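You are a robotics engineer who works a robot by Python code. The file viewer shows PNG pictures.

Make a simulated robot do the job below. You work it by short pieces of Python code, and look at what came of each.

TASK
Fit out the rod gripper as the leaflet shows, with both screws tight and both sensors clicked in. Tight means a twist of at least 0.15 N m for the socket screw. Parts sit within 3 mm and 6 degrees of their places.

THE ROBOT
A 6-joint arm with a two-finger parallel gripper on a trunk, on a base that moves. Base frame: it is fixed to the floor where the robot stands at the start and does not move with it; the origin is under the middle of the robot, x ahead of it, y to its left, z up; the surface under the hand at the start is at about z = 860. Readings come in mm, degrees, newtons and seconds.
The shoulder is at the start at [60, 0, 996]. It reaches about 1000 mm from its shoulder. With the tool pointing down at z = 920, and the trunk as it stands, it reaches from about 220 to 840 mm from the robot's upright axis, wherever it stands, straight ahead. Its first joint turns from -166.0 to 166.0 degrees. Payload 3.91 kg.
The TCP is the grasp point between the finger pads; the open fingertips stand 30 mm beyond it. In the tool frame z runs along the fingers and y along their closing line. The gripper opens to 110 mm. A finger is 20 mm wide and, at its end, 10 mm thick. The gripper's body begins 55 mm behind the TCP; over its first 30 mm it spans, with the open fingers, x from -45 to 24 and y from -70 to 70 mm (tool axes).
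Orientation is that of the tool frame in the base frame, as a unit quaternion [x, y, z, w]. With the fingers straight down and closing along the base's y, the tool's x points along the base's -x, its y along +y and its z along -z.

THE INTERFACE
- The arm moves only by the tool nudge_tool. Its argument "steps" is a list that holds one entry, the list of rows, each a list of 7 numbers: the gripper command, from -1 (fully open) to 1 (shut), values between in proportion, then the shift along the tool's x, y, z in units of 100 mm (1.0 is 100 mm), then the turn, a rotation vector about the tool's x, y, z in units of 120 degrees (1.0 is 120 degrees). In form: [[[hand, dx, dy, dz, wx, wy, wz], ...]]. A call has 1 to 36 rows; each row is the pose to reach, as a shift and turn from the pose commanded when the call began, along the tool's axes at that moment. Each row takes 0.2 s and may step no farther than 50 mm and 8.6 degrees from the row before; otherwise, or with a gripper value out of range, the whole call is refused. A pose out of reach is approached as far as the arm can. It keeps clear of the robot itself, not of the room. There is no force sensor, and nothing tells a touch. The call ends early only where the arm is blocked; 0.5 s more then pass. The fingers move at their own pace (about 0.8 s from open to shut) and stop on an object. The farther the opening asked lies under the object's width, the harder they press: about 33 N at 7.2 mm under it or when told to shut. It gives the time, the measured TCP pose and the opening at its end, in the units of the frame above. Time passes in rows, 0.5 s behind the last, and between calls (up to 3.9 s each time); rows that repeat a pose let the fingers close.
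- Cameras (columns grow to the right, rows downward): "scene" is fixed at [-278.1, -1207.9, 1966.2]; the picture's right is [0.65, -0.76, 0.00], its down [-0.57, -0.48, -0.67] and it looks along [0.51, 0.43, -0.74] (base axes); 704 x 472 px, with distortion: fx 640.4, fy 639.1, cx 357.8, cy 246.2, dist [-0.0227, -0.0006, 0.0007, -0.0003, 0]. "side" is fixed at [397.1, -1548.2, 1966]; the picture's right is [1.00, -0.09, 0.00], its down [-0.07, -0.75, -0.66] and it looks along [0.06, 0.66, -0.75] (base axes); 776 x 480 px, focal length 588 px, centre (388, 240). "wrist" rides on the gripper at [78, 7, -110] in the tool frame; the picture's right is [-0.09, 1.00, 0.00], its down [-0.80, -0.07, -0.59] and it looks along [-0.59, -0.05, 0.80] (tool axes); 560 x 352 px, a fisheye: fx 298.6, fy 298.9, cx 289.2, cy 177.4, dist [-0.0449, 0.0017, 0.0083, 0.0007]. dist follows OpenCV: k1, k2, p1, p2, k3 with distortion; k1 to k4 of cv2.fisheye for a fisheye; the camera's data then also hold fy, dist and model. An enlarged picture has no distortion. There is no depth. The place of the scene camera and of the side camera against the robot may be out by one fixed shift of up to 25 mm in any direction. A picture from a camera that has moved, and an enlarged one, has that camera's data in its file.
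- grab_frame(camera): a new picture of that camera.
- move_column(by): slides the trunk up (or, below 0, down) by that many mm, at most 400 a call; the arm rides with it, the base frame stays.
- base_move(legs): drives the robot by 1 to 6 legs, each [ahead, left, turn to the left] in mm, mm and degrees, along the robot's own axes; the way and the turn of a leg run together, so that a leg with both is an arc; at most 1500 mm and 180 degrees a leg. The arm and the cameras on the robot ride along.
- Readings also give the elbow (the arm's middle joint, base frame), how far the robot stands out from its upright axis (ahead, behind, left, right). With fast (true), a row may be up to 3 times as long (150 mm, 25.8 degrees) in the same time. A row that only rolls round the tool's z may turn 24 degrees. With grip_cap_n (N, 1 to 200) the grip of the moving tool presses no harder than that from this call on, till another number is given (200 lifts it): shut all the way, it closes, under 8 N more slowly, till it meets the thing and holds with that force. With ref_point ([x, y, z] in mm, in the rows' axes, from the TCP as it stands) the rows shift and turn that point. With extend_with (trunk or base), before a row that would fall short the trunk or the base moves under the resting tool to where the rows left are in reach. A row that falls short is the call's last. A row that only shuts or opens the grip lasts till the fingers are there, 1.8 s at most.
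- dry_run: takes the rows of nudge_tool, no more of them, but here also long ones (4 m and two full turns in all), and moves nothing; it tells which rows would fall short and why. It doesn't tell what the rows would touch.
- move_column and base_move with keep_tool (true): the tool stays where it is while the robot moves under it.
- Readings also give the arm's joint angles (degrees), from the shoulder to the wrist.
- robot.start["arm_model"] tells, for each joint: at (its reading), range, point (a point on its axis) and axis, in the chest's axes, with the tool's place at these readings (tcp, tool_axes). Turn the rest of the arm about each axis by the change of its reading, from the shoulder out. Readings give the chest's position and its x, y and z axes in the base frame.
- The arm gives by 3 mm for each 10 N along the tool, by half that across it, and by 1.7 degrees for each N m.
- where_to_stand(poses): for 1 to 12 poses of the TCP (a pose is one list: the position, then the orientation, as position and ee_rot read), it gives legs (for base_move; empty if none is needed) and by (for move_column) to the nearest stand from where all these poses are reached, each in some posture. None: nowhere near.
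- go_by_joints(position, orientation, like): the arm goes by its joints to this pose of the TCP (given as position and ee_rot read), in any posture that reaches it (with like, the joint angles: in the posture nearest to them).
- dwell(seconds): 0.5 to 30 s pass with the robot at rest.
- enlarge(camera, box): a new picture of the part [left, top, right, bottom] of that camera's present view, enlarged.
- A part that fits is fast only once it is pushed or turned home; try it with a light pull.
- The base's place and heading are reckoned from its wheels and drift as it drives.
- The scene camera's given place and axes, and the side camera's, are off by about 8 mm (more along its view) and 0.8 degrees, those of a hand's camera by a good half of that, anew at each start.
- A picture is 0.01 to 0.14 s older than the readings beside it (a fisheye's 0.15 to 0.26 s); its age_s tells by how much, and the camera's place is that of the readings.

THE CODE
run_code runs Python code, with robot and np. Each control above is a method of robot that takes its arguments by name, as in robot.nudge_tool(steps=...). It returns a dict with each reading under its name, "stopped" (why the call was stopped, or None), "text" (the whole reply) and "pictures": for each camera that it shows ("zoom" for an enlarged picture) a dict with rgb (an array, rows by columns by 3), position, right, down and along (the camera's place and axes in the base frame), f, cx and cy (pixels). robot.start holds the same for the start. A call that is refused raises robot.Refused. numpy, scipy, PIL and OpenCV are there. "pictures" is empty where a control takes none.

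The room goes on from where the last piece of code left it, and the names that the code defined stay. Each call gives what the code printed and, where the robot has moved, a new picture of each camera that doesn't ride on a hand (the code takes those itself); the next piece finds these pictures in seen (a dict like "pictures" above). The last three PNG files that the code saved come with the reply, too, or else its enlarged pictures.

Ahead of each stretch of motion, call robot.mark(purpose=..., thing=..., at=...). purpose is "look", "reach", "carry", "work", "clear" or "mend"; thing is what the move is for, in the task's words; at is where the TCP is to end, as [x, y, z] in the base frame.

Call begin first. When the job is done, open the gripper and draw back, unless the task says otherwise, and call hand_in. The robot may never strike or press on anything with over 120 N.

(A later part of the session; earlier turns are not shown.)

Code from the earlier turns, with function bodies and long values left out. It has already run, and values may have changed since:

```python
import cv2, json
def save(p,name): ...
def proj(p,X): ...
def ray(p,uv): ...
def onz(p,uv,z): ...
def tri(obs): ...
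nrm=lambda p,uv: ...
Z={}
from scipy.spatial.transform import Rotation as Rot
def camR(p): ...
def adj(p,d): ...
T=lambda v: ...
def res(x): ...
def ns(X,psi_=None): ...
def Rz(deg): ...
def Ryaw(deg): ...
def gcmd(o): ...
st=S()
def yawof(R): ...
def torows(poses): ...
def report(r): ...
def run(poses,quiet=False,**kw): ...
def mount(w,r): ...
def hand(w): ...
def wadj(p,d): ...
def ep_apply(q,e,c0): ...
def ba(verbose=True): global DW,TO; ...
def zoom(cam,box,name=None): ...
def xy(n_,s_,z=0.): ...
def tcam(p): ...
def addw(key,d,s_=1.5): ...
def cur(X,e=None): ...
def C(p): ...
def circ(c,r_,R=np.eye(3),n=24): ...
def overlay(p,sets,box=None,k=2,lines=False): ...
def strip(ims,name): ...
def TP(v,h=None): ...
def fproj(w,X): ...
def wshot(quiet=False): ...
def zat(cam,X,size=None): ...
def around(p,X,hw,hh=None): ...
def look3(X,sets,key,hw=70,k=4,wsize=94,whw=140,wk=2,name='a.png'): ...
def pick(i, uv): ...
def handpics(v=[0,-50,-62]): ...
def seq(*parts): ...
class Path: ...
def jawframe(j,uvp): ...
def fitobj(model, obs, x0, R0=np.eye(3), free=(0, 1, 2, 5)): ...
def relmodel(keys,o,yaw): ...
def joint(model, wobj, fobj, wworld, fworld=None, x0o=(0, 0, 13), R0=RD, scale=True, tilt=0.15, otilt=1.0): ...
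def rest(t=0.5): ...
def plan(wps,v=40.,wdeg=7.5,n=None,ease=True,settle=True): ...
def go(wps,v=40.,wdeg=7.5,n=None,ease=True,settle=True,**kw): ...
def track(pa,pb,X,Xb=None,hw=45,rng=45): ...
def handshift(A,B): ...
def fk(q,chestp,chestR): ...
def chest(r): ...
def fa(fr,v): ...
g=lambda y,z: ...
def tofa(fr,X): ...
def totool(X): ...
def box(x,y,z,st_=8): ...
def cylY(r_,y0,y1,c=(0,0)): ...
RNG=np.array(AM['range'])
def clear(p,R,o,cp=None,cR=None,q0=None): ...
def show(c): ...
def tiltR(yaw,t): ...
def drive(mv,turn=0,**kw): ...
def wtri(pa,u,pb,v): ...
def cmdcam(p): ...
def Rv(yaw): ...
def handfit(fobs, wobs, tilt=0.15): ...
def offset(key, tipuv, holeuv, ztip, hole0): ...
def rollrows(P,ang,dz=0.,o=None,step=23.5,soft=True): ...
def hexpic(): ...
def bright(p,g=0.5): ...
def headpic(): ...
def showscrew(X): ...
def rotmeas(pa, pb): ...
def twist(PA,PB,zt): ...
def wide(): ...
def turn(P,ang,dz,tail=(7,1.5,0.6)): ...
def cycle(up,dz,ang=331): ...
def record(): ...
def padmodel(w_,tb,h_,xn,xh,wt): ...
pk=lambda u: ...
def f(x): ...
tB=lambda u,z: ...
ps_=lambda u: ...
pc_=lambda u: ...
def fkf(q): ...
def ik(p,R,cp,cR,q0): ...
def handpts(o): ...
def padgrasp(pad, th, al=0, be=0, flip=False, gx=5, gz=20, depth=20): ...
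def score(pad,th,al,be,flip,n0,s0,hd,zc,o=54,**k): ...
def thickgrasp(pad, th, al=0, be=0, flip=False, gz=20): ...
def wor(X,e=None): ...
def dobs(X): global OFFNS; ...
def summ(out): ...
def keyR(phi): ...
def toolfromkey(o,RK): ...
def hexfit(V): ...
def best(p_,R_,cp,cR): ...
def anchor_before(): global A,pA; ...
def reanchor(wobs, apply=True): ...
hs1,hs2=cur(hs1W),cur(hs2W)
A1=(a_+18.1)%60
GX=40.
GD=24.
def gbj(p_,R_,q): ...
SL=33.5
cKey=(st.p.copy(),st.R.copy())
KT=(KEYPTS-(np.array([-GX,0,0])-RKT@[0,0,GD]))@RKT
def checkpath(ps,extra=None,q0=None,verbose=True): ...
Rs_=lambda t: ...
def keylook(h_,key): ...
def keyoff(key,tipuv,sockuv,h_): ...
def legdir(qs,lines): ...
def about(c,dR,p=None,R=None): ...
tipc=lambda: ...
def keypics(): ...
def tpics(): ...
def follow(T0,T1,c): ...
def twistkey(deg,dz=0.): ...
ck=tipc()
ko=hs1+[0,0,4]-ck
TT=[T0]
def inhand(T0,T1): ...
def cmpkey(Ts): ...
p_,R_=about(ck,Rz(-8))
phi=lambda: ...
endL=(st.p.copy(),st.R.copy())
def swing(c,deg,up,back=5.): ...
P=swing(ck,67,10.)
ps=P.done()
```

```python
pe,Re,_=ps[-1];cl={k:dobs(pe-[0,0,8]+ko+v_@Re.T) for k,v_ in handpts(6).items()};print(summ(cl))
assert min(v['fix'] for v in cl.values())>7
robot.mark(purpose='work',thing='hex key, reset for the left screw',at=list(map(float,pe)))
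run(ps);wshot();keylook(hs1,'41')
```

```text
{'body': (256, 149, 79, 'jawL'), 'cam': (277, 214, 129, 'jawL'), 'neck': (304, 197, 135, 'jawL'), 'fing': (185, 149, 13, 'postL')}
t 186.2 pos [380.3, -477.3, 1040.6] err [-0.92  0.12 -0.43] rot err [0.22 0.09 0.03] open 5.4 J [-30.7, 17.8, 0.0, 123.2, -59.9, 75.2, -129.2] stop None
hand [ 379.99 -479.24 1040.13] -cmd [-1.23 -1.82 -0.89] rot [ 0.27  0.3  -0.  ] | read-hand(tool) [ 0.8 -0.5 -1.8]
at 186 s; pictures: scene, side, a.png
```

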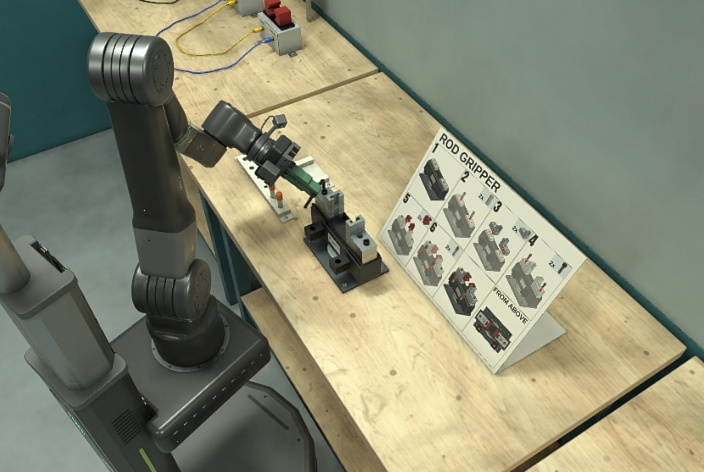

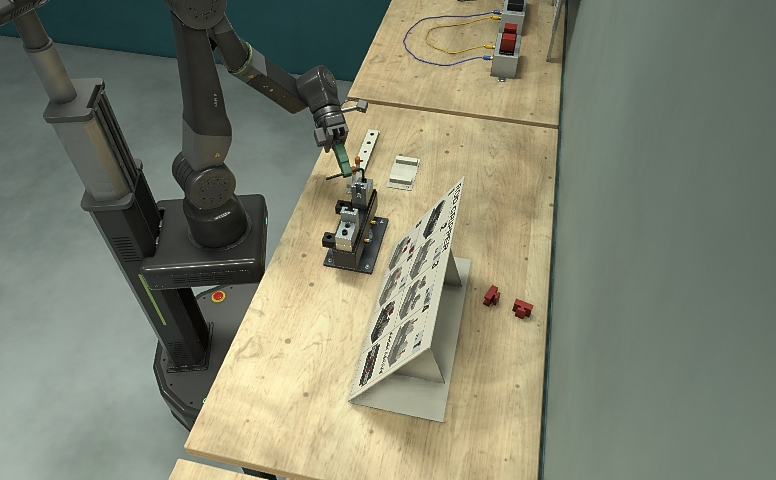

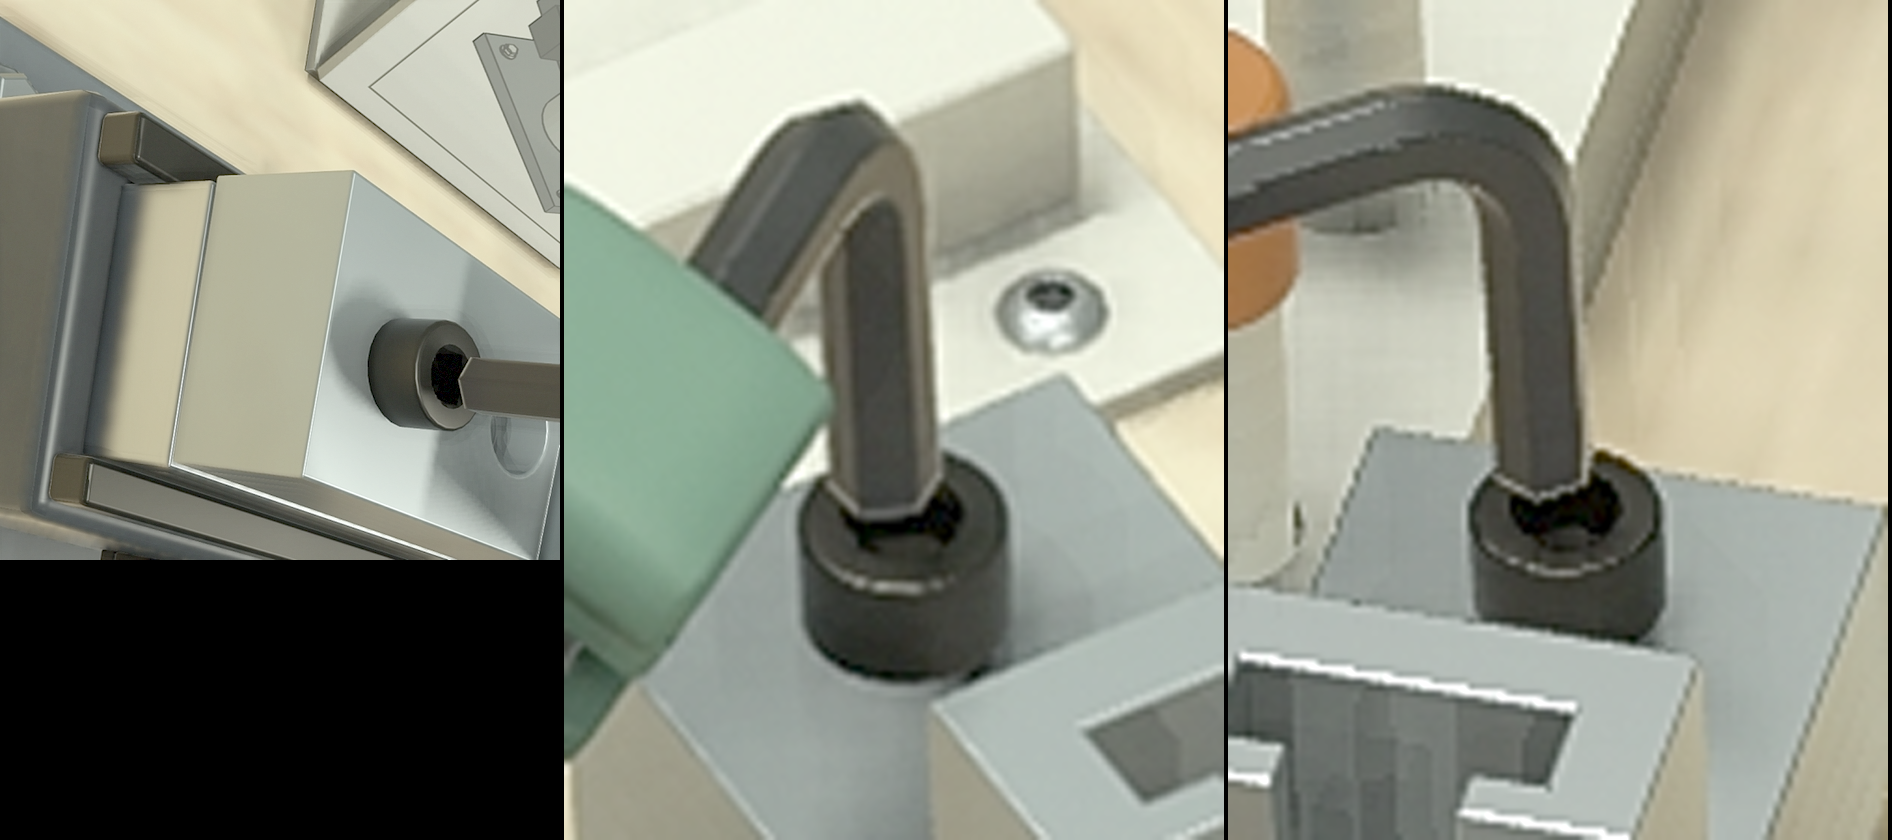

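```python
ims=[cv2.resize(bright(Z['w_41'],0.33)[320:430,400:510],None,fx=6,fy=6,interpolation=cv2.INTER_CUBIC)]
for k in('sc_35','sc_41','si_35','si_41'):
    p=Z[k];b=around(p,hs1+[0,0,8],20);ims.append(cv2.resize(bright(p,0.35)[b[1]:b[3],b[0]:b[2]],None,fx=8,fy=8,interpolation=cv2.INTER_CUBIC))
strip(ims,'b.png')
d,qs=keyoff('41',[(469.5,385),(886,479),(1540,460)],[(449,375),(903,520),(1566,511)],hs1)
```

```text
tip - socket (n,s,z) [-1.24 -0.24  3.92] res [ 0.7  1.  -1.6 -0.1  2.4  0.9]
at 186 s; pictures: b.png
```

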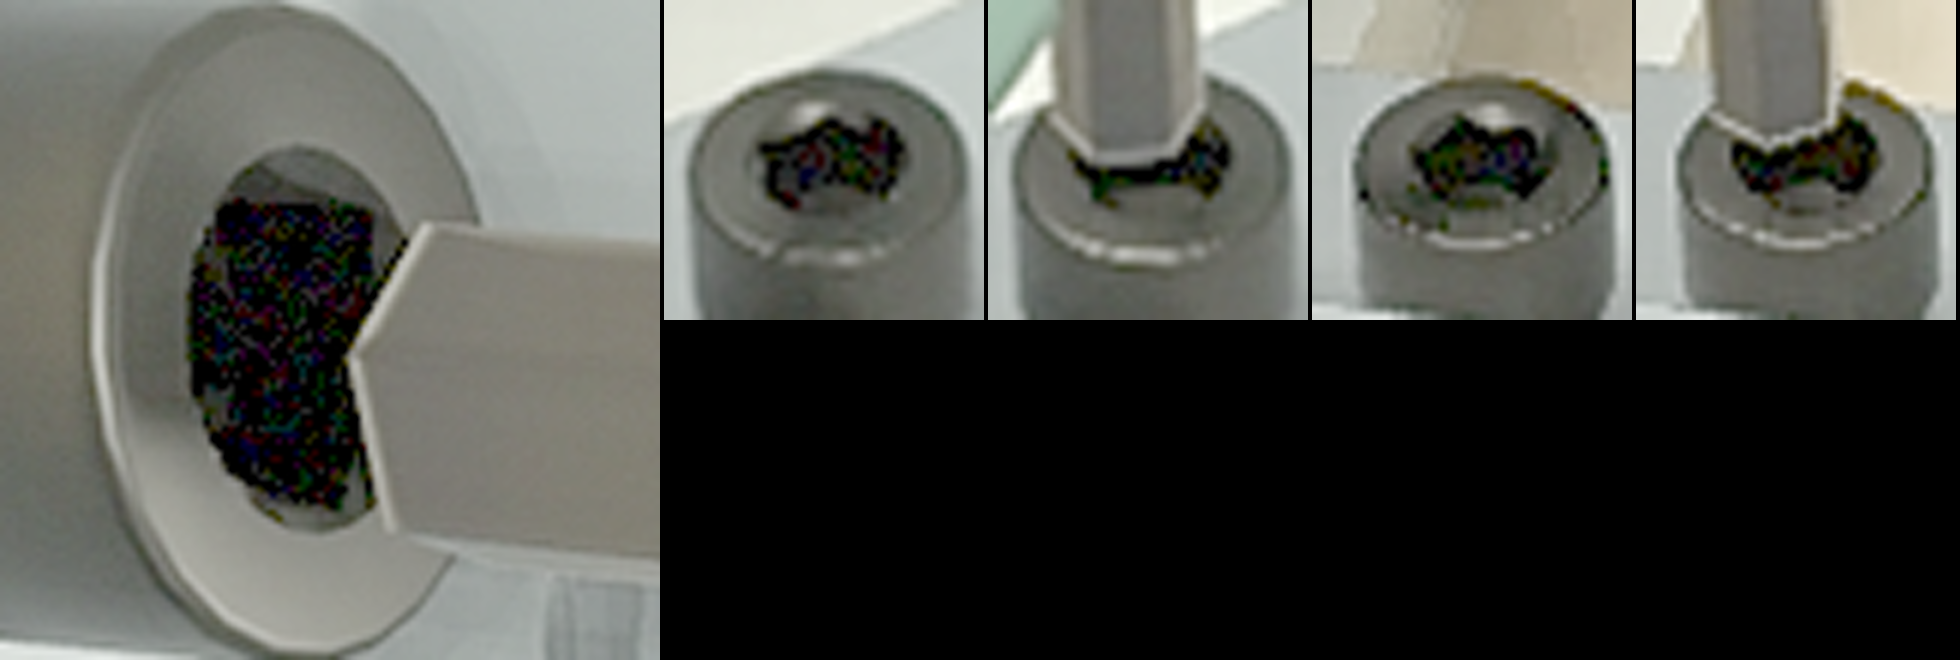

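```python
def hexov(p,q,c,angs,box,k,g=0.3):
    im=cv2.resize(cv2.GaussianBlur(bright(p,g),(0,0),0.7)[box[1]:box[3],box[0]:box[2]],None,fx=k,fy=k,interpolation=cv2.INTER_CUBIC)
    for a_,col in zip(angs,[(255,0,0),(0,255,0),(0,200,255)]):
        t=np.radians(a_-18.1+np.arange(6)*60);uv=(proj(q,c+np.stack([3.52*np.cos(t),3.52*np.sin(t),-0.25+0*t],1))-box[:2])*k
        for u in uv:cv2.circle(im,(int(u[0]),int(u[1])),4,col,-1)
    return im
st.ps=[Z[t+'_41'] for t in('w','sc','si')]
d,qs=keyoff('41',[(469.5,385),(886,479),(1540,460)],[(451,376.3),(903,520),(1566,511)],hs1)
acc=np.mean([zoom('wrist',[150,5,250,105])['rgb'].astype(float) for i in range(6)],0);pw=dict(Z['w_41']);pw['rgb']=acc
print(np.abs(acc-Z['w_41']['rgb']).mean())
ims=[hexov(pw,qs[0],hs1+[0,0,8],[A1,A1-27],[410,330,495,420],9)]
for i,cam in((1,'scene'),(2,'side')):
    p=dict(st.ps[i]);p['rgb']=np.mean([zat(cam,hs1+[0,0,16]+xy(-25,0,10))['rgb'].astype(float) for j in range(6)],0)
    c=onz(qs[i],pick(i,[(903,520),(1566,511)][i-1]),hs1[2]+8);ims.append(hexov(p,qs[i],c,[A1,A1-27],around(p,c,20),14))
strip(ims,'a.png')
```

```text
tip - socket (n,s,z) [-1.19 -0.41  3.75] res [ 0.8  1.2 -1.8 -0.1  2.8  1. ]
0.9886532738095238
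at 186 s; pictures: a.png
```

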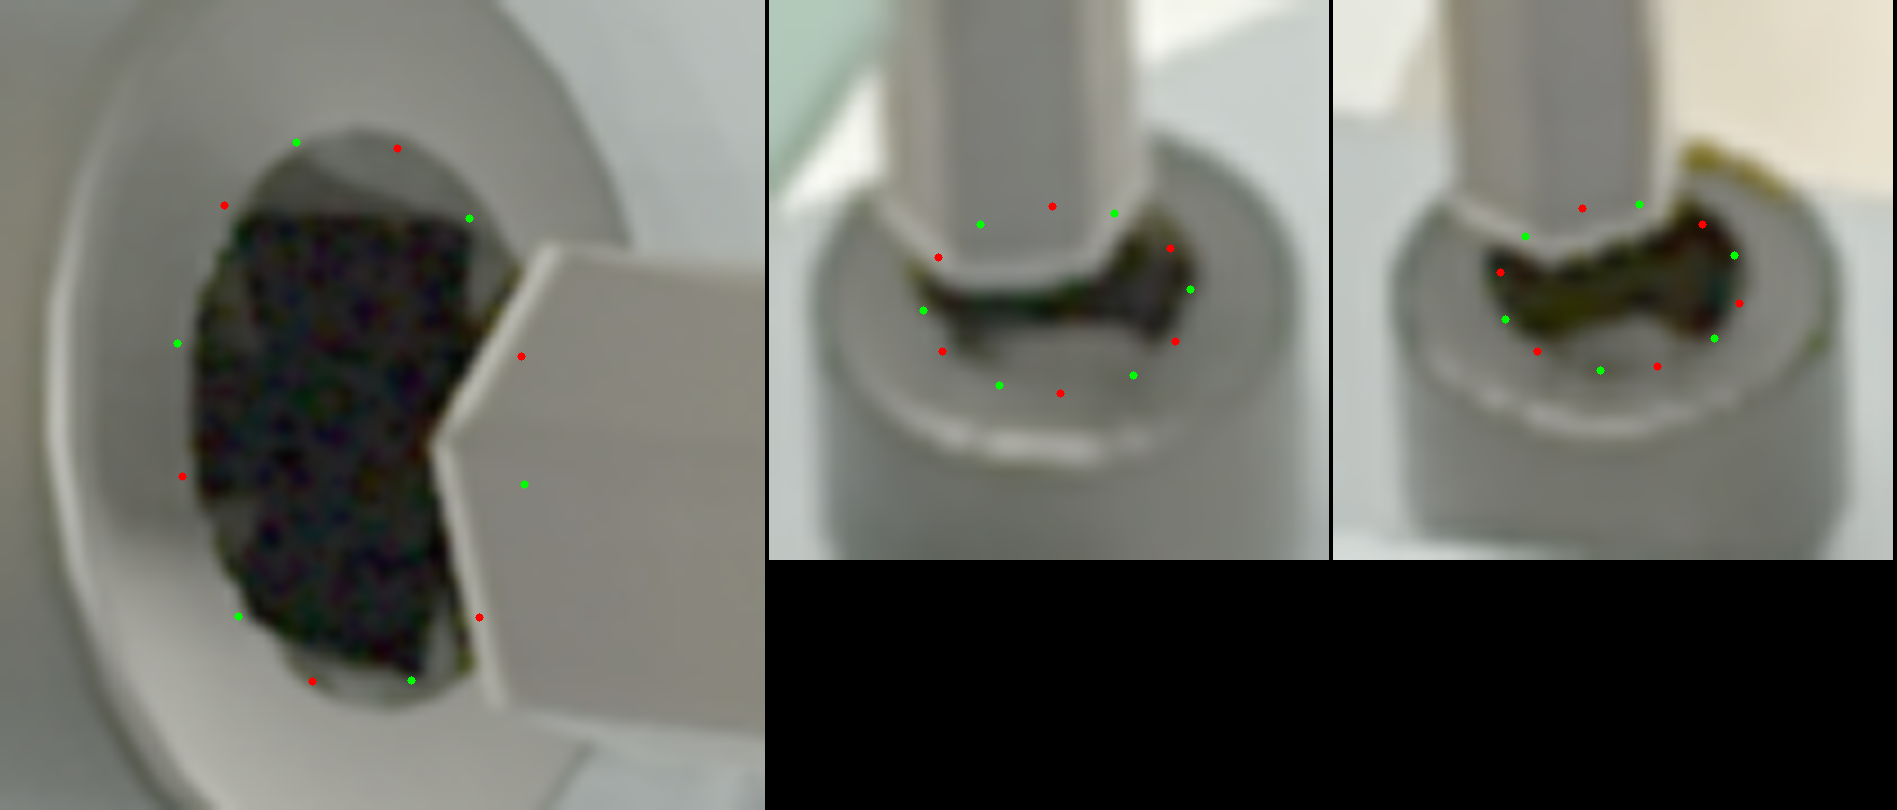

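```python
A=keypics()
robot.mark(purpose='work',thing='left screw, with the hex key',at=list(map(float,endL[0])))
p0=st.p-np.r_[d[:2],0]*0.9
run([(p0+[0,0,-dz],st.R,0) for dz in(1.2,d[2]-0.3,d[2]+1.6,d[2]+3.4,d[2]+4.3,d[2]+4.35)])
B=keypics();dz=handshift(A,B);wshot();keylook(hs1,'42')
def headpos(T):
    # screw head and key mark in the wrist picture
    return T['w']
def lagcheck(T0,T1):
    g=lambda p:cv2.cvtColor(bright(p,0.6),cv2.COLOR_RGB2GRAY);a,b=g(T0['w']),g(T1['w']);o=[]
    for v_ in(np.array([-3,0,GD]),np.array([GX,-25,GD+15])):
        u=proj(tcam(T0['w']),v_);nx,ok,_=cv2.calcOpticalFlowPyrLK(a,b,np.float32([[u]]),None,winSize=(25,25),maxLevel=1);o.append(nx[0,0]-u)
    return np.round(o,1)
def tighten(maxdeg,step=9.):
    global TT
    TT=[tpics()];done=0;base=None
    while done<maxdeg-0.5:
        s_=min(step,maxdeg-done);twistkey(s_);done+=s_;wshot(True);TT.append(tpics())
        l=lagcheck(TT[-2],TT[-1]);lag=st.roff[2];tang=(st.h[0]-st.p)@(Rz(-90)@(-st.R[:,0]))
        print('   phi',round(phi(),1),'yaw lag',round(lag,2),'tangential',round(tang,1),'in hand',l.tolist())
        base=lag if base is None else min(base,lag)
        if lag-base>0.45 or np.abs(l[0]).max()>1.2 or np.abs(l[1]).max()>2.5 or st.r['stopped']:print('resistance');break
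    cmpkey([TT[0]]+TT[-3:]);return done
if dz<-(d[2]+2.8):
    ck=tipc();ko=hs1+[0,0,4]-ck;print(ko)
    tighten(phi()-57.5)
```

```text
t 187.6 pos [381.4, -478.3, 1033.9] err [-0.72 -0.2   0.98] rot err [ 0.24 -0.01  0.08] open 5.4 J [-30.4, 19.0, 0.0, 123.7, -60.6, 74.2, -127.6] stop None
cmd [ 1.07  0.37 -8.1 ] seen [  4.8   -7.49 -14.27] z only [-7.6  -6.68] q [0.77, 0.96]
hand [ 379.73 -480.72 1033.07] -cmd [-2.39 -2.62  0.15] rot [0.17 0.14 0.08] | read-hand(tool) [ 2.3 -0.2 -2. ]
[1.49 6.79 3.58]
t 188.5 pos [384.3, -473.1, 1034.3] err [ 0.28 -1.81  1.38] rot err [-0.2   0.36  0.59] open 5.4 J [-31.0, 22.1, 0.0, 118.7, -54.1, 80.2, -126.5] stop None
   phi 115.5 yaw lag 0.65 tangential -3.7 in hand [[0.1, -0.2], [-0.2, 1.0]]
t 189.5 pos [386.6, -465.7, 1034.5] err [-0.36 -0.84  1.58] rot err [-0.15  0.51  0.64] open 5.5 J [-30.3, 25.3, 0.0, 113.0, -47.7, 86.1, -125.1] stop None
   phi 106.5 yaw lag 0.49 tangential -2.0 in hand [[0.2, -0.6], [-2.2, 1.1]]
t 190.5 pos [388.9, -460.7, 1033.5] err [-1.97 -1.74  0.58] rot err [-0.33  0.61  0.58] open 5.5 J [-29.1, 28.3, 0.0, 107.6, -42.2, 91.7, -123.2] stop None
   phi 97.5 yaw lag 0.65 tangential -5.5 in hand [[0.1, 0.1], [-1.4, 0.8]]
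t 191.5 pos [393.1, -456.0, 1034.0] err [-2.55 -2.25  1.08] rot err [-0.29  0.71  0.46] open 5.5 J [-27.4, 31.2, 0.0, 102.0, -36.7, 97.2, -121.0] stop None
   phi 88.5 yaw lag 0.55 tangential -3.7 in hand [[0.0, -0.2], [-1.1, 0.9]]
t 192.4 pos [398.7, -451.5, 1034.2] err [-2.49 -2.15  1.28] rot err [-0.    1.03  0.48] open 5.5 J [-25.2, 33.8, 0.0, 96.7, -31.7, 102.3, -118.3] stop None
   phi 79.5 yaw lag 0.62 tangential -5.8 in hand [[-0.0, -0.0], [0.3, -0.1]]
t 193.3 pos [404.9, -447.7, 1034.0] err [-2.45 -1.83  1.08] rot err [0.3  1.18 0.79] open 5.5 J [-22.9, 36.2, 0.0, 91.8, -26.8, 107.1, -115.3] stop None
   phi 70.5 yaw lag 0.87 tangential -5.7 in hand [[0.2, -0.3], [-0.6, 0.5]]
t 194.4 pos [409.3, -444.0, 1032.5] err [-4.68 -0.6  -0.42] rot err [0.07 1.02 0.75] open 5.7 J [-20.3, 38.5, 0.0, 86.9, -21.8, 111.7, -111.2] stop None
   phi 61.5 yaw lag 0.76 tangential -6.5 in hand [[-0.1, 0.5], [-1.4, 0.8]]
t 195.4 pos [412.8, -444.3, 1033.3] err [-4.24 -1.66  0.38] rot err [0.18 1.3  0.54] open 5.6 J [-19.0, 39.5, 0.0, 84.7, -19.3, 113.8, -109.3] stop None
   phi 57.5 yaw lag 0.65 tangential -6.1 in hand [[-0.1, 1.4], [1.3, -0.8]]
resistance
at 195 s; pictures: scene, side, a.png
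```

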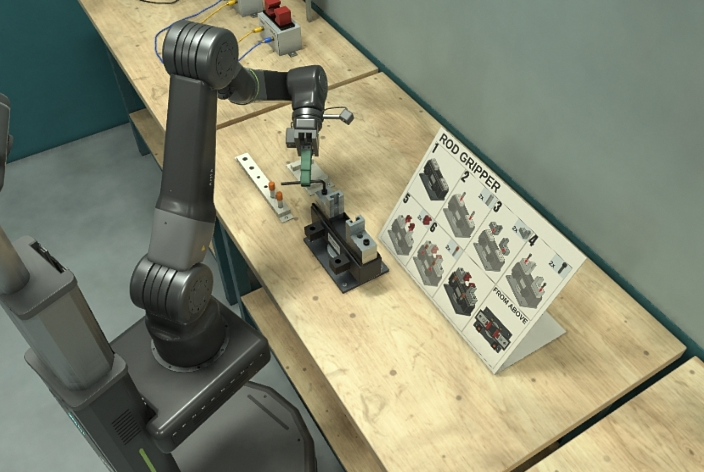

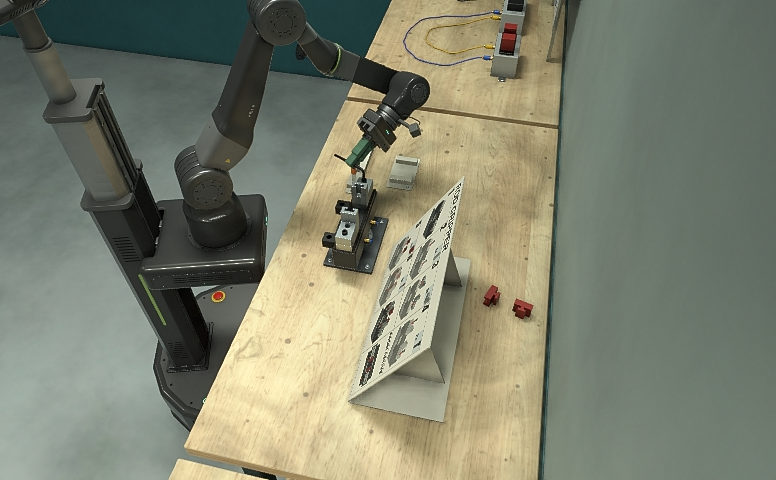

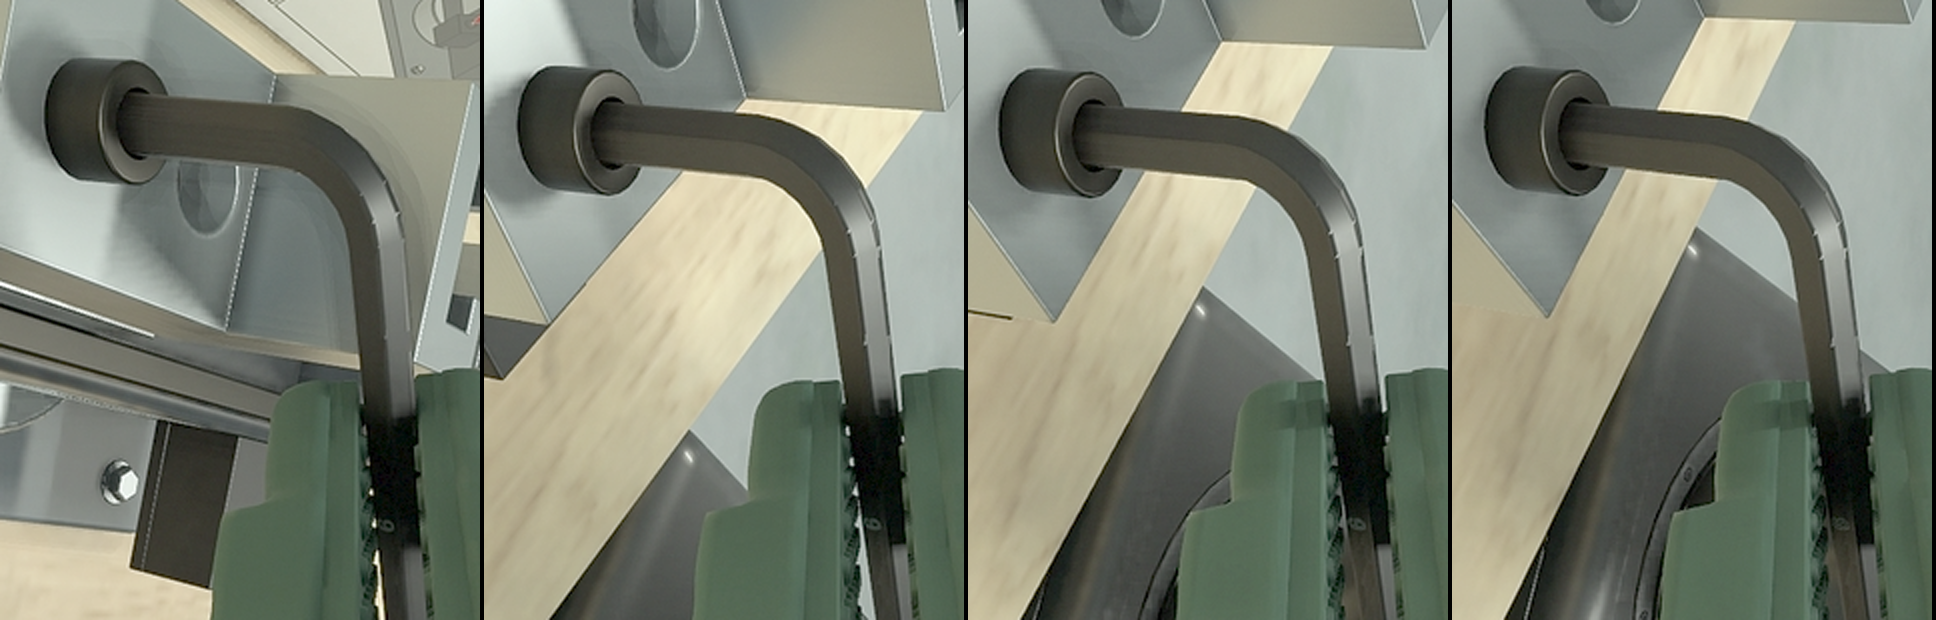

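```python
T1=TT[-1]
p_,R_=about(ck,Rz(2));p2,R2=about(ck,Rz(4));run([(p_,R_,0),(p2,R2,0),(about(ck,Rz(4.05))[0],Rz(4.05)@st.R,0)])
wshot();T2=tpics();follow(T1,T2,hs1);print(lagcheck(T1,T2))
def pnp_shift(Ta,Tb):
    # true motion of the hand between two wrist pictures, from features on the jaw top and beyond
    pass
Z['w_43']=zoom('wrist',[150,5,250,105])
cmpkey([TT[0],T1,T2])
X=hs1+[0,0,5];Z['sc_43']=zat('scene',hs1+[0,0,16]+xy(-25,0,10))
strip([cv2.resize(bright(Z[k],0.5)[slice(*around(Z[k],X,28)[1::2]),slice(*around(Z[k],X,28)[0::2])],None,fx=10,fy=10,interpolation=cv2.INTER_CUBIC) for k in('sc_37','sc_42','sc_43')],'b.png')
```

```text
t 196.2 pos [411.9, -443.0, 1032.8] err [-2.05  0.41 -0.12] rot err [ 0.1   0.77 -0.46] open 5.5 J [-20.1, 38.6, 0.0, 86.4, -21.0, 112.0, -110.5] stop None
hand [ 408.33 -444.36 1033.51] -cmd [-5.62 -0.95  0.58] rot [ 0.19  0.86 -0.39] | read-hand(tool) [ 1.5 -2.3 -2.7]
key end cmd turn 4.0 seen 2.2 lag mm [-3.4  1.4 -0. ] [0.91, 0.96]
finger cmd turn 4.1 seen 2.4 lag mm [-0.3  1.3  0.1] [0.99, 0.95]
hand yaw by readings [ 0.09 -0.43  3.01]
[[-0.4  0.1]
 [ 4.9 -4.2]]
at 196 s; pictures: scene, side, a.png, b.png
```

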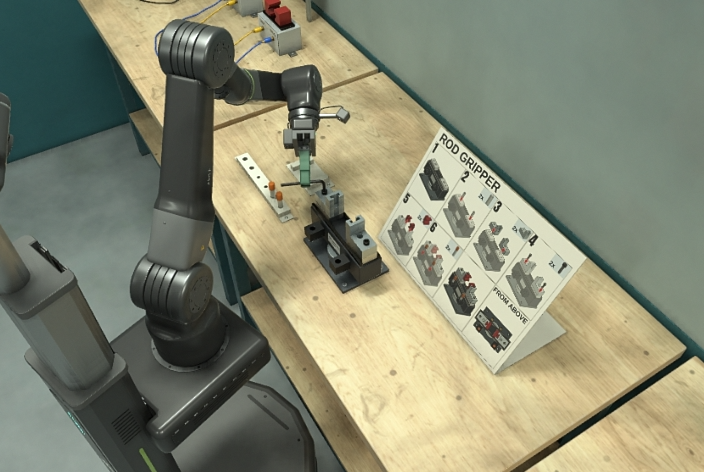

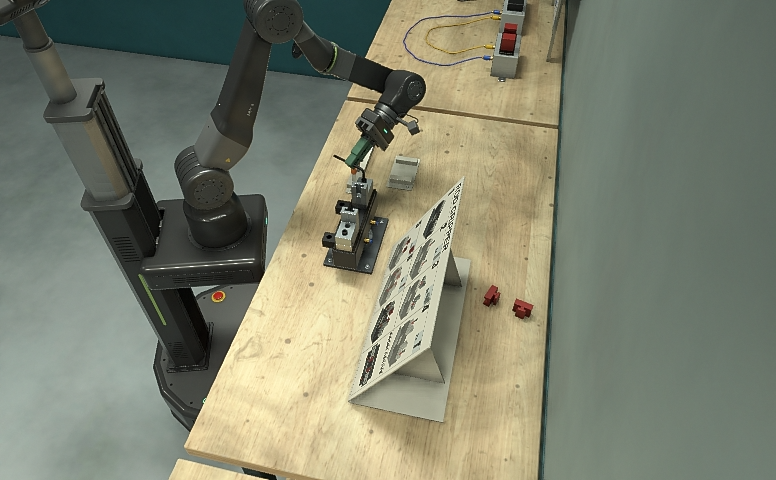

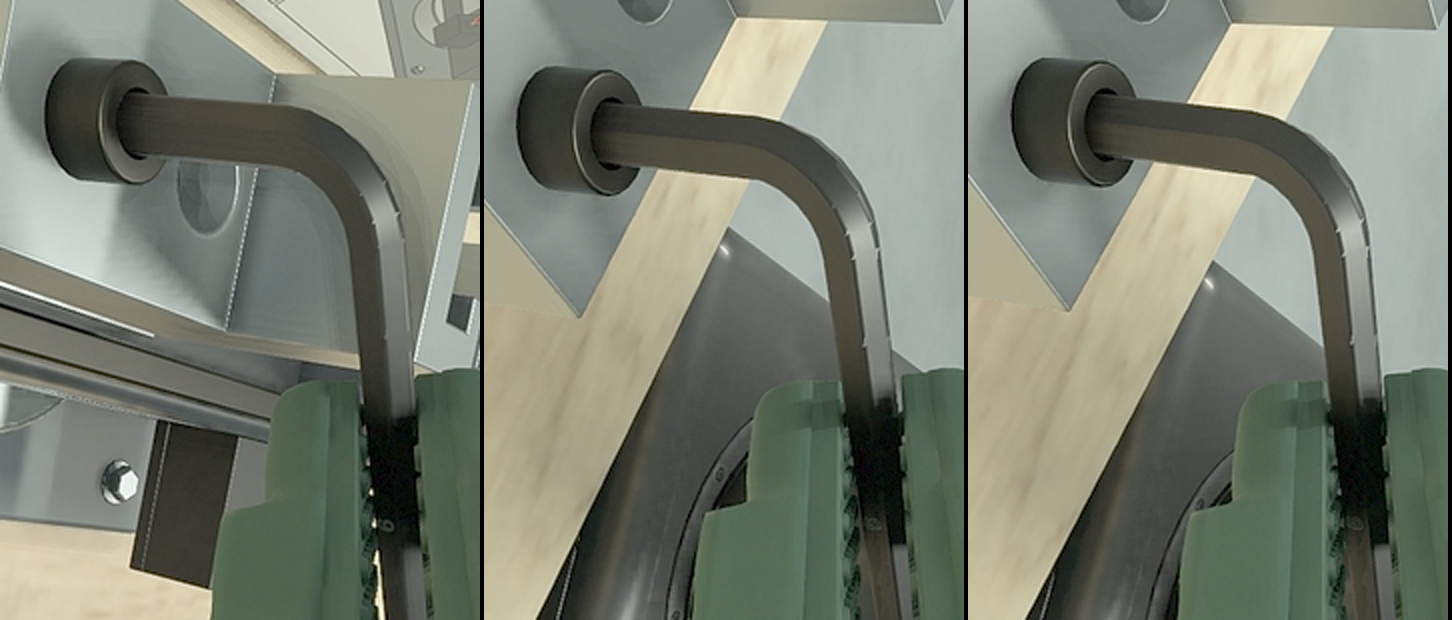

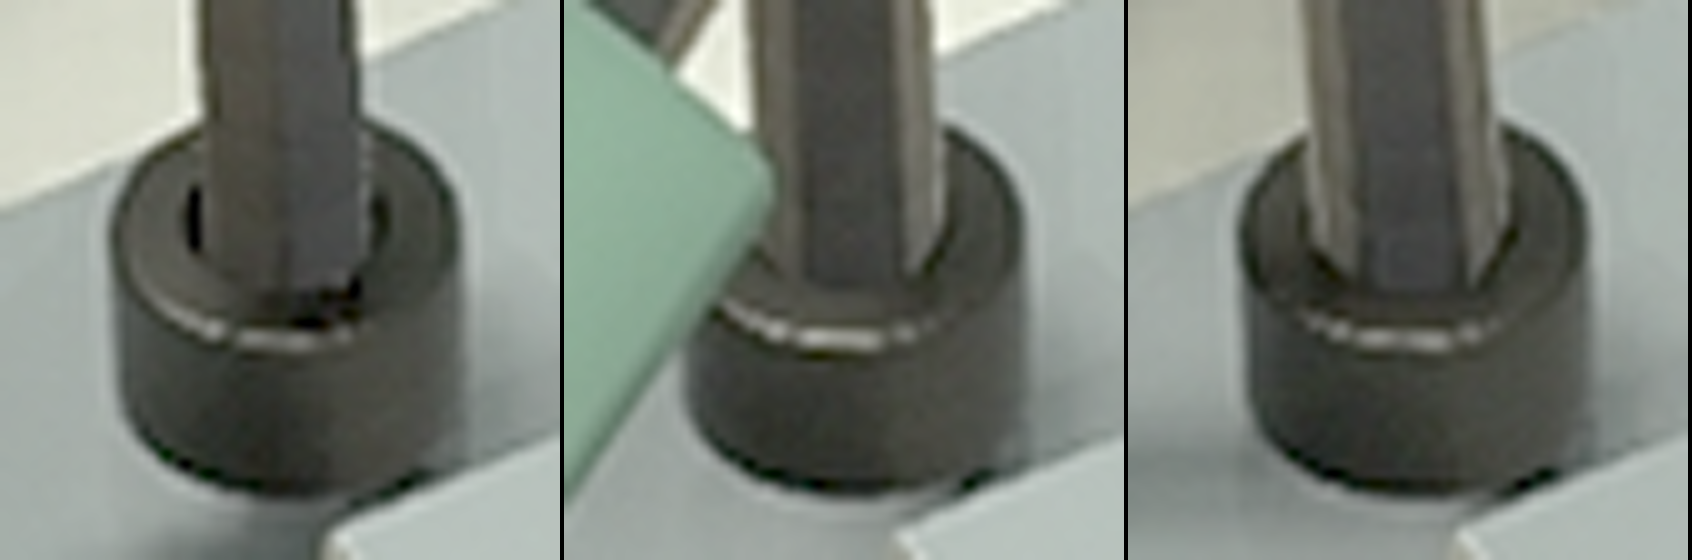

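```python
import inspect, time
names=['plan','go','run','gbj','drive','reanchor','wshot','zoom','zat','C','tcam','cmdcam','proj','ray','onz','tri','fitobj','joint','handfit','offset','look3','pick','overlay','strip','bright','handpics','handshift','track','clear','checkpath','summ','dobs','ik','fk','chest','padgrasp','thickgrasp','keyR','toolfromkey','bend','tipc','phi','about','keylook','keyoff','keypics','tpics','follow','lagcheck','twistkey','tighten','swing','cmpkey','hexov','hexfit']
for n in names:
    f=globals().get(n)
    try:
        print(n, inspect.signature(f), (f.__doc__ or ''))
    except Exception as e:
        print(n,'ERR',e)
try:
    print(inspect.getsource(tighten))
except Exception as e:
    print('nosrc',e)
print(st.p, st.o, phi(), hs1, hs2, cKey)
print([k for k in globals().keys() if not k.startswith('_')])
```

```text
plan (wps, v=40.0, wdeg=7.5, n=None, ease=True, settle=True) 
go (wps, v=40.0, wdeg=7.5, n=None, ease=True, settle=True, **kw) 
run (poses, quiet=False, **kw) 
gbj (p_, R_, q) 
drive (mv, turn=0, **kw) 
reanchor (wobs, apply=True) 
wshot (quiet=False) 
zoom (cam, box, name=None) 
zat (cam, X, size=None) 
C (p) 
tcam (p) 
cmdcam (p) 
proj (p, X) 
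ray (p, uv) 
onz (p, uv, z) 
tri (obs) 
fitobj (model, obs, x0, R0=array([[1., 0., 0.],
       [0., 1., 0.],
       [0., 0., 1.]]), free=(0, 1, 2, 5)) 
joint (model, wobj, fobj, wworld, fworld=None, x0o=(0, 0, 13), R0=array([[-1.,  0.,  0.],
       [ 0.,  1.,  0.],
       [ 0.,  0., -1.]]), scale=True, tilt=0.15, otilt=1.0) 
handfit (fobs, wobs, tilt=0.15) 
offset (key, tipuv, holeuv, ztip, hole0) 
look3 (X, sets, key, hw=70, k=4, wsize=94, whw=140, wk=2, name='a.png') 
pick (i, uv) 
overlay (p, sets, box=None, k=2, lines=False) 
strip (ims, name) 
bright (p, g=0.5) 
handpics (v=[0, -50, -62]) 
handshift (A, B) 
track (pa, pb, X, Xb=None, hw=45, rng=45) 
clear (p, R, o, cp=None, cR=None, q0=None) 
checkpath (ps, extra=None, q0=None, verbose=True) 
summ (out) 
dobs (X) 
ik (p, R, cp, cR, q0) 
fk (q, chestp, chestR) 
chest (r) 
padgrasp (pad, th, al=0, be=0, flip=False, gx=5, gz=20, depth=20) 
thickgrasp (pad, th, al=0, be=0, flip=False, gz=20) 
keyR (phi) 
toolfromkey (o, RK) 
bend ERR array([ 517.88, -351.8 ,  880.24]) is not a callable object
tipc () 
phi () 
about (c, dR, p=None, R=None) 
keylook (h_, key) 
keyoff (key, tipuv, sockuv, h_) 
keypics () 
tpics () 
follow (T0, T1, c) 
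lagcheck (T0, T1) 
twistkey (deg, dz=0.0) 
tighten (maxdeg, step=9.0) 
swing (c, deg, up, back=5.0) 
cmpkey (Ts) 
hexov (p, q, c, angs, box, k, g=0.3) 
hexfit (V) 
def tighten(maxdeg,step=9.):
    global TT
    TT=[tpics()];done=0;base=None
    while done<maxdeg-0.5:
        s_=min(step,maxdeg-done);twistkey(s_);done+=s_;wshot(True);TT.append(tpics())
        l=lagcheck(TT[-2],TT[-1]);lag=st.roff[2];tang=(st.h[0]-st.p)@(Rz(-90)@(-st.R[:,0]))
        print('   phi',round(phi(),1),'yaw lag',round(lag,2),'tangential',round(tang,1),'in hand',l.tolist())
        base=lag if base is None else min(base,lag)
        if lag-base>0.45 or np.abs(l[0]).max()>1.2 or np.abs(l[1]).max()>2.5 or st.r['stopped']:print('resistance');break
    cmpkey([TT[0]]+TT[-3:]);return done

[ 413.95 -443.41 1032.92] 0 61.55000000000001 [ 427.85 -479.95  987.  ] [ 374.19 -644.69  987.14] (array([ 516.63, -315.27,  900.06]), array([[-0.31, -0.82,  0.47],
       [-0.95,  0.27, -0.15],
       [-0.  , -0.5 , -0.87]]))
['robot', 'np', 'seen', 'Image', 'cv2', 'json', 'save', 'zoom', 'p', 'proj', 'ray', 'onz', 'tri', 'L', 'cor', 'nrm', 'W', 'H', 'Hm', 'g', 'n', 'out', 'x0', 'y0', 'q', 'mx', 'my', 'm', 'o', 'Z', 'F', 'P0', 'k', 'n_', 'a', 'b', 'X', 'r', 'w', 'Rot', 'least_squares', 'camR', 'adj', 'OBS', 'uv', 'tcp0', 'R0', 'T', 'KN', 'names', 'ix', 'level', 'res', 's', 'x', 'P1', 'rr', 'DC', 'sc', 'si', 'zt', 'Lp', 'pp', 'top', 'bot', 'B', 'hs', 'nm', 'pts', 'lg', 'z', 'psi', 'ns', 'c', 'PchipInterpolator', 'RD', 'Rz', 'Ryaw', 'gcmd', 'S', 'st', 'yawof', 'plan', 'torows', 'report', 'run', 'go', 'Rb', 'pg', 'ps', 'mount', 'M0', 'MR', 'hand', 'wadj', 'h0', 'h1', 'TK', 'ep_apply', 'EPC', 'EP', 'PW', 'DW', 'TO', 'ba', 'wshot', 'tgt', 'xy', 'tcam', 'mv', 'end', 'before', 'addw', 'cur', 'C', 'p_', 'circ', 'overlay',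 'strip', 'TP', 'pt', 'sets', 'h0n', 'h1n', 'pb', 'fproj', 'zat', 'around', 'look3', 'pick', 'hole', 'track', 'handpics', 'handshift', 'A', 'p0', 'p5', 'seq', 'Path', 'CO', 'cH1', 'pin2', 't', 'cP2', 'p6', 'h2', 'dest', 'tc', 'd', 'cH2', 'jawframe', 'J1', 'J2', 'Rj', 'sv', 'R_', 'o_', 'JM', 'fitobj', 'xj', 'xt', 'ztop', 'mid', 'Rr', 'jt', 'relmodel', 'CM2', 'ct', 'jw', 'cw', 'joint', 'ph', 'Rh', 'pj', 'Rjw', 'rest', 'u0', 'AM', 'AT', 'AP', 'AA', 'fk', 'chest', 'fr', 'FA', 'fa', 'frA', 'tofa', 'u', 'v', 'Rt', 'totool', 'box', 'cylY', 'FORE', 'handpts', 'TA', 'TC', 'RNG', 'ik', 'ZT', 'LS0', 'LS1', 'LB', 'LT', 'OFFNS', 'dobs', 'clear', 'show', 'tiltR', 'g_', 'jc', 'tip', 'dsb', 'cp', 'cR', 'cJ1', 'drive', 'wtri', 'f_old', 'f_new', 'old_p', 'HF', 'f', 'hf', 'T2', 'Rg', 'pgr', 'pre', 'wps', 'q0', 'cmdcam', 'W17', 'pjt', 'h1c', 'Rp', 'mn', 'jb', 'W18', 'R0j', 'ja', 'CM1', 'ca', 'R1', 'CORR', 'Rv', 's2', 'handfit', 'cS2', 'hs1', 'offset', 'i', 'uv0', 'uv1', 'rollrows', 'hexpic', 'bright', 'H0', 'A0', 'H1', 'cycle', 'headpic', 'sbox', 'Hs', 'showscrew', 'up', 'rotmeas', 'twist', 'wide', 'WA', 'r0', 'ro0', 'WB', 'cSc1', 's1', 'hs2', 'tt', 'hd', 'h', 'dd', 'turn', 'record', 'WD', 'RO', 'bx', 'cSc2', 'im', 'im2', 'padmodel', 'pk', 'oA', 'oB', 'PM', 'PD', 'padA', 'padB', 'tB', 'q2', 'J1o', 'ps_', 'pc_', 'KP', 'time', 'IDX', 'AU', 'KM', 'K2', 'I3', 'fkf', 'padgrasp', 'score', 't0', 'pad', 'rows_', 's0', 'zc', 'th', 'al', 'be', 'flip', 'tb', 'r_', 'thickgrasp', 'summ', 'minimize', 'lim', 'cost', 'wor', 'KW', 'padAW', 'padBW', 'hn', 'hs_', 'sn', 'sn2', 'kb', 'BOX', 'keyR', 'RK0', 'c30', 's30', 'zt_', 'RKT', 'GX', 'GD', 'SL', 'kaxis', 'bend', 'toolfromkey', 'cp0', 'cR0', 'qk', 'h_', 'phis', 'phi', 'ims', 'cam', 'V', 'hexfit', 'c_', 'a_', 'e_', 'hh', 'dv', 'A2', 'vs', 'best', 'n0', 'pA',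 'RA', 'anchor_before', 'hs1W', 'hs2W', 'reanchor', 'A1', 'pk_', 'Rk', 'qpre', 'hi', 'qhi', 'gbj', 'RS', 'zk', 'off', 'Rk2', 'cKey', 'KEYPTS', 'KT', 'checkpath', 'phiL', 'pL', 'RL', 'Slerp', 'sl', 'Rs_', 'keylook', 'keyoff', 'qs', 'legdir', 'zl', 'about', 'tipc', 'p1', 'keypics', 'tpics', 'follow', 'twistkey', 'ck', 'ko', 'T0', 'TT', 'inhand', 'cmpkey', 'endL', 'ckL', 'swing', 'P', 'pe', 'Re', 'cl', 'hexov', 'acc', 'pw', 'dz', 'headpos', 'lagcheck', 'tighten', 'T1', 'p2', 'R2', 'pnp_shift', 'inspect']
at 196 s; pictures: none, as the robot has not moved
```

```python
print('ko',ns(ko), 'ck',ns(ck),'tip',ns(tipc()), KT.round(1))
pR,RR_=toolfromkey(hs2+[0,0,8+11+SL],keyR(144.3))
print(ns(pR+RR_@KT[-1]),ns(hs2))
t0_=tipc();ph0=phi();R00=st.R.copy()
def keypose(tip,ph_):
    R_=Rz(ph_-ph0)@R00
    return tip-R_@KT[-1],R_
print(np.degrees(Rot.from_matrix(keypose(t0_,144.3)[1]@RR_.T).as_rotvec()))
tE=hs2+[0,0,8+11]
def mk(wps):
    return [(keypose(t,p_)[0],keypose(t,p_)[1],0) for t,p_ in wps]
d_=tE-t0_
wps=mk([(t0_+[0,0,14],ph0),(t0_+[0,0,36]+0.04*d_*[1,1,0],ph0+6),(t0_+[0,0,46]+0.3*d_*[1,1,0],ph0+28),(t0_+[0,0,46]+0.75*d_*[1,1,0],ph0+62),(tE+[0,0,22]-0.02*d_*[1,1,0],141),(tE,144.3)])
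P=Path().to(wps,v=22,wdeg=7.5);ps=P.done()
print(len(ps));rr_=checkpath(ps,extra=KT)
for p_,R_,o_ in ps: print(ns(p_+R_@KT[-1]).round(0),end=' ')
```

```text
ko [-0.7  -6.92  3.58] ck [556.49 330.2  987.42] tip [556.49 330.2  987.42] [[ 40.    0.   24. ]
 [ 31.6   0.   24. ]
 [ 23.3   0.   24. ]
 [ 14.9   0.   24. ]
 [  6.5   0.   24. ]
 [ -1.8   0.   24. ]
 [-10.2   0.   24. ]
 [-18.5   0.   24. ]
 [-26.9   0.   24. ]
 [-35.3   0.   24. ]
 [-43.6   0.   24. ]
 [-52.    0.   24. ]
 [ 40.    0.   24. ]
 [ 40.   -7.3  28.2]
 [ 40.  -14.5  32.4]
 [ 40.  -21.8  36.6]
 [ 40.  -29.   40.8]]
[ 555.96  496.54 1006.14] [555.96 496.54 987.14]
[0. 0. 0.]
16
[ 531.  293. 1043.] [ -20.   38.   85.  -22.  113. -111.] e 0.0 dq 1 held jawL 10 162 482
[ 530.  297. 1061.] [ -21.   36.   86.  -24.  113. -114.] e 0.0 dq 3 held postL 25 169 481
[ 526.  309. 1072.] [ -22.   33.   90.  -29.  111. -118.] e 0.0 dq 4 held postL 18 171 482
[ 522.  327. 1076.] [ -22.   29.   96.  -34.  106. -122.] e 0.0 dq 5 held postL 14 169 482
[ 518.  348. 1079.] [ -22.   26.  101.  -39.  101. -125.] e 0.0 dq 6 held postL 16 167 482
[ 515.  368. 1079.] [ -22.   22.  107.  -44.   95. -128.] e 0.0 dq 6 held postL 19 165 482
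[ 513.  389. 1079.] [ -21.   18.  113.  -49.   89. -131.] e 0.0 dq 6 held postL 31 164 482
[ 512.  410. 1079.] [ -19.   15.  118.  -55.   83. -134.] e 0.0 dq 6 held postR 30 164 482
[ 511.  432. 1079.] [ -15.   11.  124.  -62.   75. -137.] e 0.0 dq 7 held postR 19 164 482
[ 511.  453. 1079.] [ -10.    7.  128.  -70.   67. -140.] e 0.0 dq 8 held postR 16 164 482
[ 512.  476. 1078.] [  -2.    3.  133.  -79.   56. -143.] e 0.0 dq 11 held postR 17 164 482
[ 513.  500. 1076.] [  11.   -0.  136.  -93.   43. -144.] e 0.0 dq 14 held postR 27 163 482
[ 515.  513. 1071.] [  24.   -1.  137. -111.   30. -139.] e 0.0 dq 18 held postR 33 160 482
[ 516.  516. 1057.] [  31.   -0.  138. -127.   25. -128.] e 0.0 dq 16 held jawR 25 153 482
[ 516.  517. 1052.] [  33.    1.  138. -133.   24. -124.] e 0.0 dq 6 held jawR 20 151 482
[ 516.  517. 1052.] [  34.    1.  138. -133.   24. -124.] e 0.0 dq 0 held jawR 19 151 482
[556. 330. 997.] [ 557.  333. 1016.] [ 557.  341. 1026.] [ 557.  355. 1031.] [ 556.  372. 1033.] [ 556.  387. 1033.] [ 556.  402. 1033.] [ 556.  418. 1033.] [ 556.  434. 1033.] [ 556.  450. 1033.] [ 556.  468. 1033.] [ 556.  486. 1031.] [ 556.  495. 1026.] [ 556.  497. 1012.] [ 556.  497. 1007.] [ 556.  497. 1006.]
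at 196 s; pictures: none, as the robot has not moved
```

```python
qq=clear(*ps[-1][:2],6,q0=[34,1,0,138,-133,24,-124])[0]
print('down');checkpath([keypose(hs2+[0,0,4],a)+(0,) for a in np.arange(144,79,-8)],q0=qq)
print('up');checkpath([keypose(hs2+[0,0,4],a)+(0,) for a in np.arange(144,215,8)],q0=qq)
print(chest(st.r),RNG)
```

```text
down
[ 516.  517. 1037.] [  35.    3.  139. -140.   26. -117.] e 0.0 dq 7 fing jawR 25 169 490
[ 513.  511. 1037.] [  20.    6.  139. -113.   39. -128.] e 0.0 dq 27 fing jawR 25 172 494
[ 512.  505. 1037.] [   9.    9.  137.  -95.   49. -130.] e 0.0 dq 17 fing jawR 25 174 498
[ 511.  499. 1037.] [   2.   11.  134.  -83.   58. -131.] e 0.0 dq 13 fing jawR 25 176 502
[ 511.  492. 1037.] [  -2.   14.  130.  -73.   65. -130.] e 0.0 dq 10 fing jawR 26 177 505
[ 512.  486. 1037.] [  -4.   17.  125.  -65.   71. -129.] e 0.0 dq 8 fing postR 21 178 508
[ 514.  480. 1037.] [  -6.   20.  121.  -58.   77. -128.] e 0.0 dq 7 body postL 12 176 502
[ 517.  474. 1037.] [  -6.   23.  116.  -52.   82. -127.] e 0.0 dq 6 body postL 4 164 493
[ 520.  469. 1037.] [  -5.   26.  111.  -47.   88. -125.] e 0.0 dq 5 body postL 4 152 473
up
[ 516.  517. 1037.] [  35.    3.  139. -140.   26. -117.] e 0.0 dq 7 fing jawR 25 169 490
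[ 519.  522. 1037.] [  50.   -0.  132. -164.   13.  -76.] e 120.6 dq 41 fing jawR 26 166 486
[ 523.  527. 1037.] [ 30.  -2. 136. -55.   1. 146.] e 61.3 dq 222 fing jawR 27 163 481
[ 527.  531. 1037.] [ 26.   1. 129.  16. -11.  76.] e 0.0 dq 71 fing jawR 28 159 477
[ 532.  535. 1037.] [ 37.   6. 135. -32. -24. 113.] e 0.0 dq 49 fing jawR 28 155 472
[ 538.  538. 1037.] [ 48.   9. 135. -59. -34. 125.] e 0.0 dq 26 fing jawR 28 151 467
[ 544.  540. 1037.] [ 56.  12. 133. -76. -43. 130.] e 0.0 dq 17 fing jawR 28 145 460
[ 550.  541. 1037.] [ 61.  15. 129. -88. -51. 132.] e 0.0 dq 12 fing jawR 28 139 454
[ 556.  542. 1037.] [ 64.  18. 125. -97. -57. 133.] e 0.0 dq 10 fing jawR 27 133 448
(array([ -17.3, -440.3,  995.5]), array([[ 1., -0.,  0.],
       [ 0.,  1.,  0.],
       [-0., -0.,  1.]])) [[-164.  164.]
 [ -84.  118.]
 [   0.    0.]
 [   2.  152.]
 [-164.  164.]
 [-115.  115.]
 [-172.  172.]]
at 196 s; pictures: none, as the robot has not moved
```

```python
cp,cR=chest(st.r)
for dz_ in (-150,-100,-50,0,50,100,150):
    q=np.array([-4,17,0,125,-65,71,-129.]);s_=''
    for a in (104,112,120,128,136,144,152,160,170,180):
        p_,R_=keypose(hs2+[0,0,4],a)
        q,e,out=clear(p_,R_,6,cp+[0,0,dz_],cR,q)
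        if a in(112,128,144,160,180): s_+=f" | {a}: {np.delete(q,2).round(0).astype(int).tolist()} e{e:.0f} f{min(out['fore']['fix'],out['fore']['leaf'],out['fore']['table']):.0f}"
    print(dz_,s_)
print(st.r['text'])
```

```text
-150  | 112: [-4, -1, 114, -62, 79, -159] e0 f109 | 128: [2, -8, 120, -67, 61, -170] e0 f136 | 144: [13, -13, 123, -67, 39, -172] e46 f160 | 160: [23, -15, 122, -45, 19, -172] e163 f170 | 180: [39, -12, 107, 35, 30, -172] e484 f183
-100  | 112: [-4, 3, 120, -64, 74, -151] e0 f113 | 128: [3, -4, 127, -73, 56, -159] e0 f140 | 144: [18, -10, 130, -82, 31, -169] e0 f167 | 160: [38, -11, 131, -95, 0, -172] e12 f178 | 180: [56, -5, 128, -96, -32, -172] e76 f183
-50  | 112: [-3, 8, 125, -68, 69, -141] e0 f115 | 128: [6, 1, 132, -82, 52, -146] e0 f141 | 144: [26, -4, 136, -109, 25, -144] e0 f165 | 160: [35, -6, 136, -88, 5, -172] e53 f181 | 180: [49, 0, 133, -73, -28, -172] e153 f183
0  | 112: [-2, 14, 130, -73, 65, -130] e0 f115 | 128: [9, 9, 137, -95, 49, -130] e0 f137 | 144: [35, 3, 139, -140, 26, -117] e0 f158 | 160: [30, -2, 136, -55, 1, 146] e61 f196 | 180: [43, 7, 136, -47, -29, 121] e0 f180
50  | 112: [0, 23, 133, -80, 61, -118] e0 f112 | 128: [13, 18, 140, -110, 50, -113] e0 f132 | 144: [38, 14, 141, -156, 36, -102] e0 f156 | 160: [62, 12, 140, -164, 36, -72] e220 f174 | 180: [73, 2, 126, -164, 4, 6] e507 f241
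100  | 112: [1, 32, 135, -88, 60, -105] e0 f108 | 128: [17, 30, 142, -122, 55, -98] e0 f130 | 144: [39, 28, 143, -163, 51, -93] e0 f156 | 160: [60, 27, 143, -164, 51, -86] e183 f169 | 180: [103, 33, 152, -164, 77, -128] e512 f226
150  | 112: [3, 42, 136, -96, 60, -92] e0 f105 | 128: [18, 42, 142, -130, 63, -86] e0 f129 | 144: [39, 43, 143, -164, 66, -88] e8 f155 | 160: [59, 44, 144, -164, 68, -93] e174 f169 | 180: [83, 43, 152, -164, 67, -104] e367 f240
t: 196.2
position: [411.9, -443.0, 1032.8]
ee_rot: [0.793, -0.342, -0.205, 0.46]
opening: 5.5
joint angles: [-20.1, 38.6, 0.0, 86.4, -21.0, 112.0, -110.5]
elbow: [260.5, -363.9, 1363.5]
joints allow a turn about the tool's z of: [280.0, -60.0]
trunk travel left (down, up): [-411.0, 129.0]
robot x, y, heading: [-15.8, -440.9, 0.3]
stands out: [621.0, 280.0, 280.0, 280.0]
chest position: [-17.3, -440.3, 995.5]
chest axes: [[1.0, 0.0012, -0.0004], [-0.0012, 1.0, -0.0005], [0.0004, 0.0005, 1.0]]
at 196 s; pictures: none, as the robot has not moved
```

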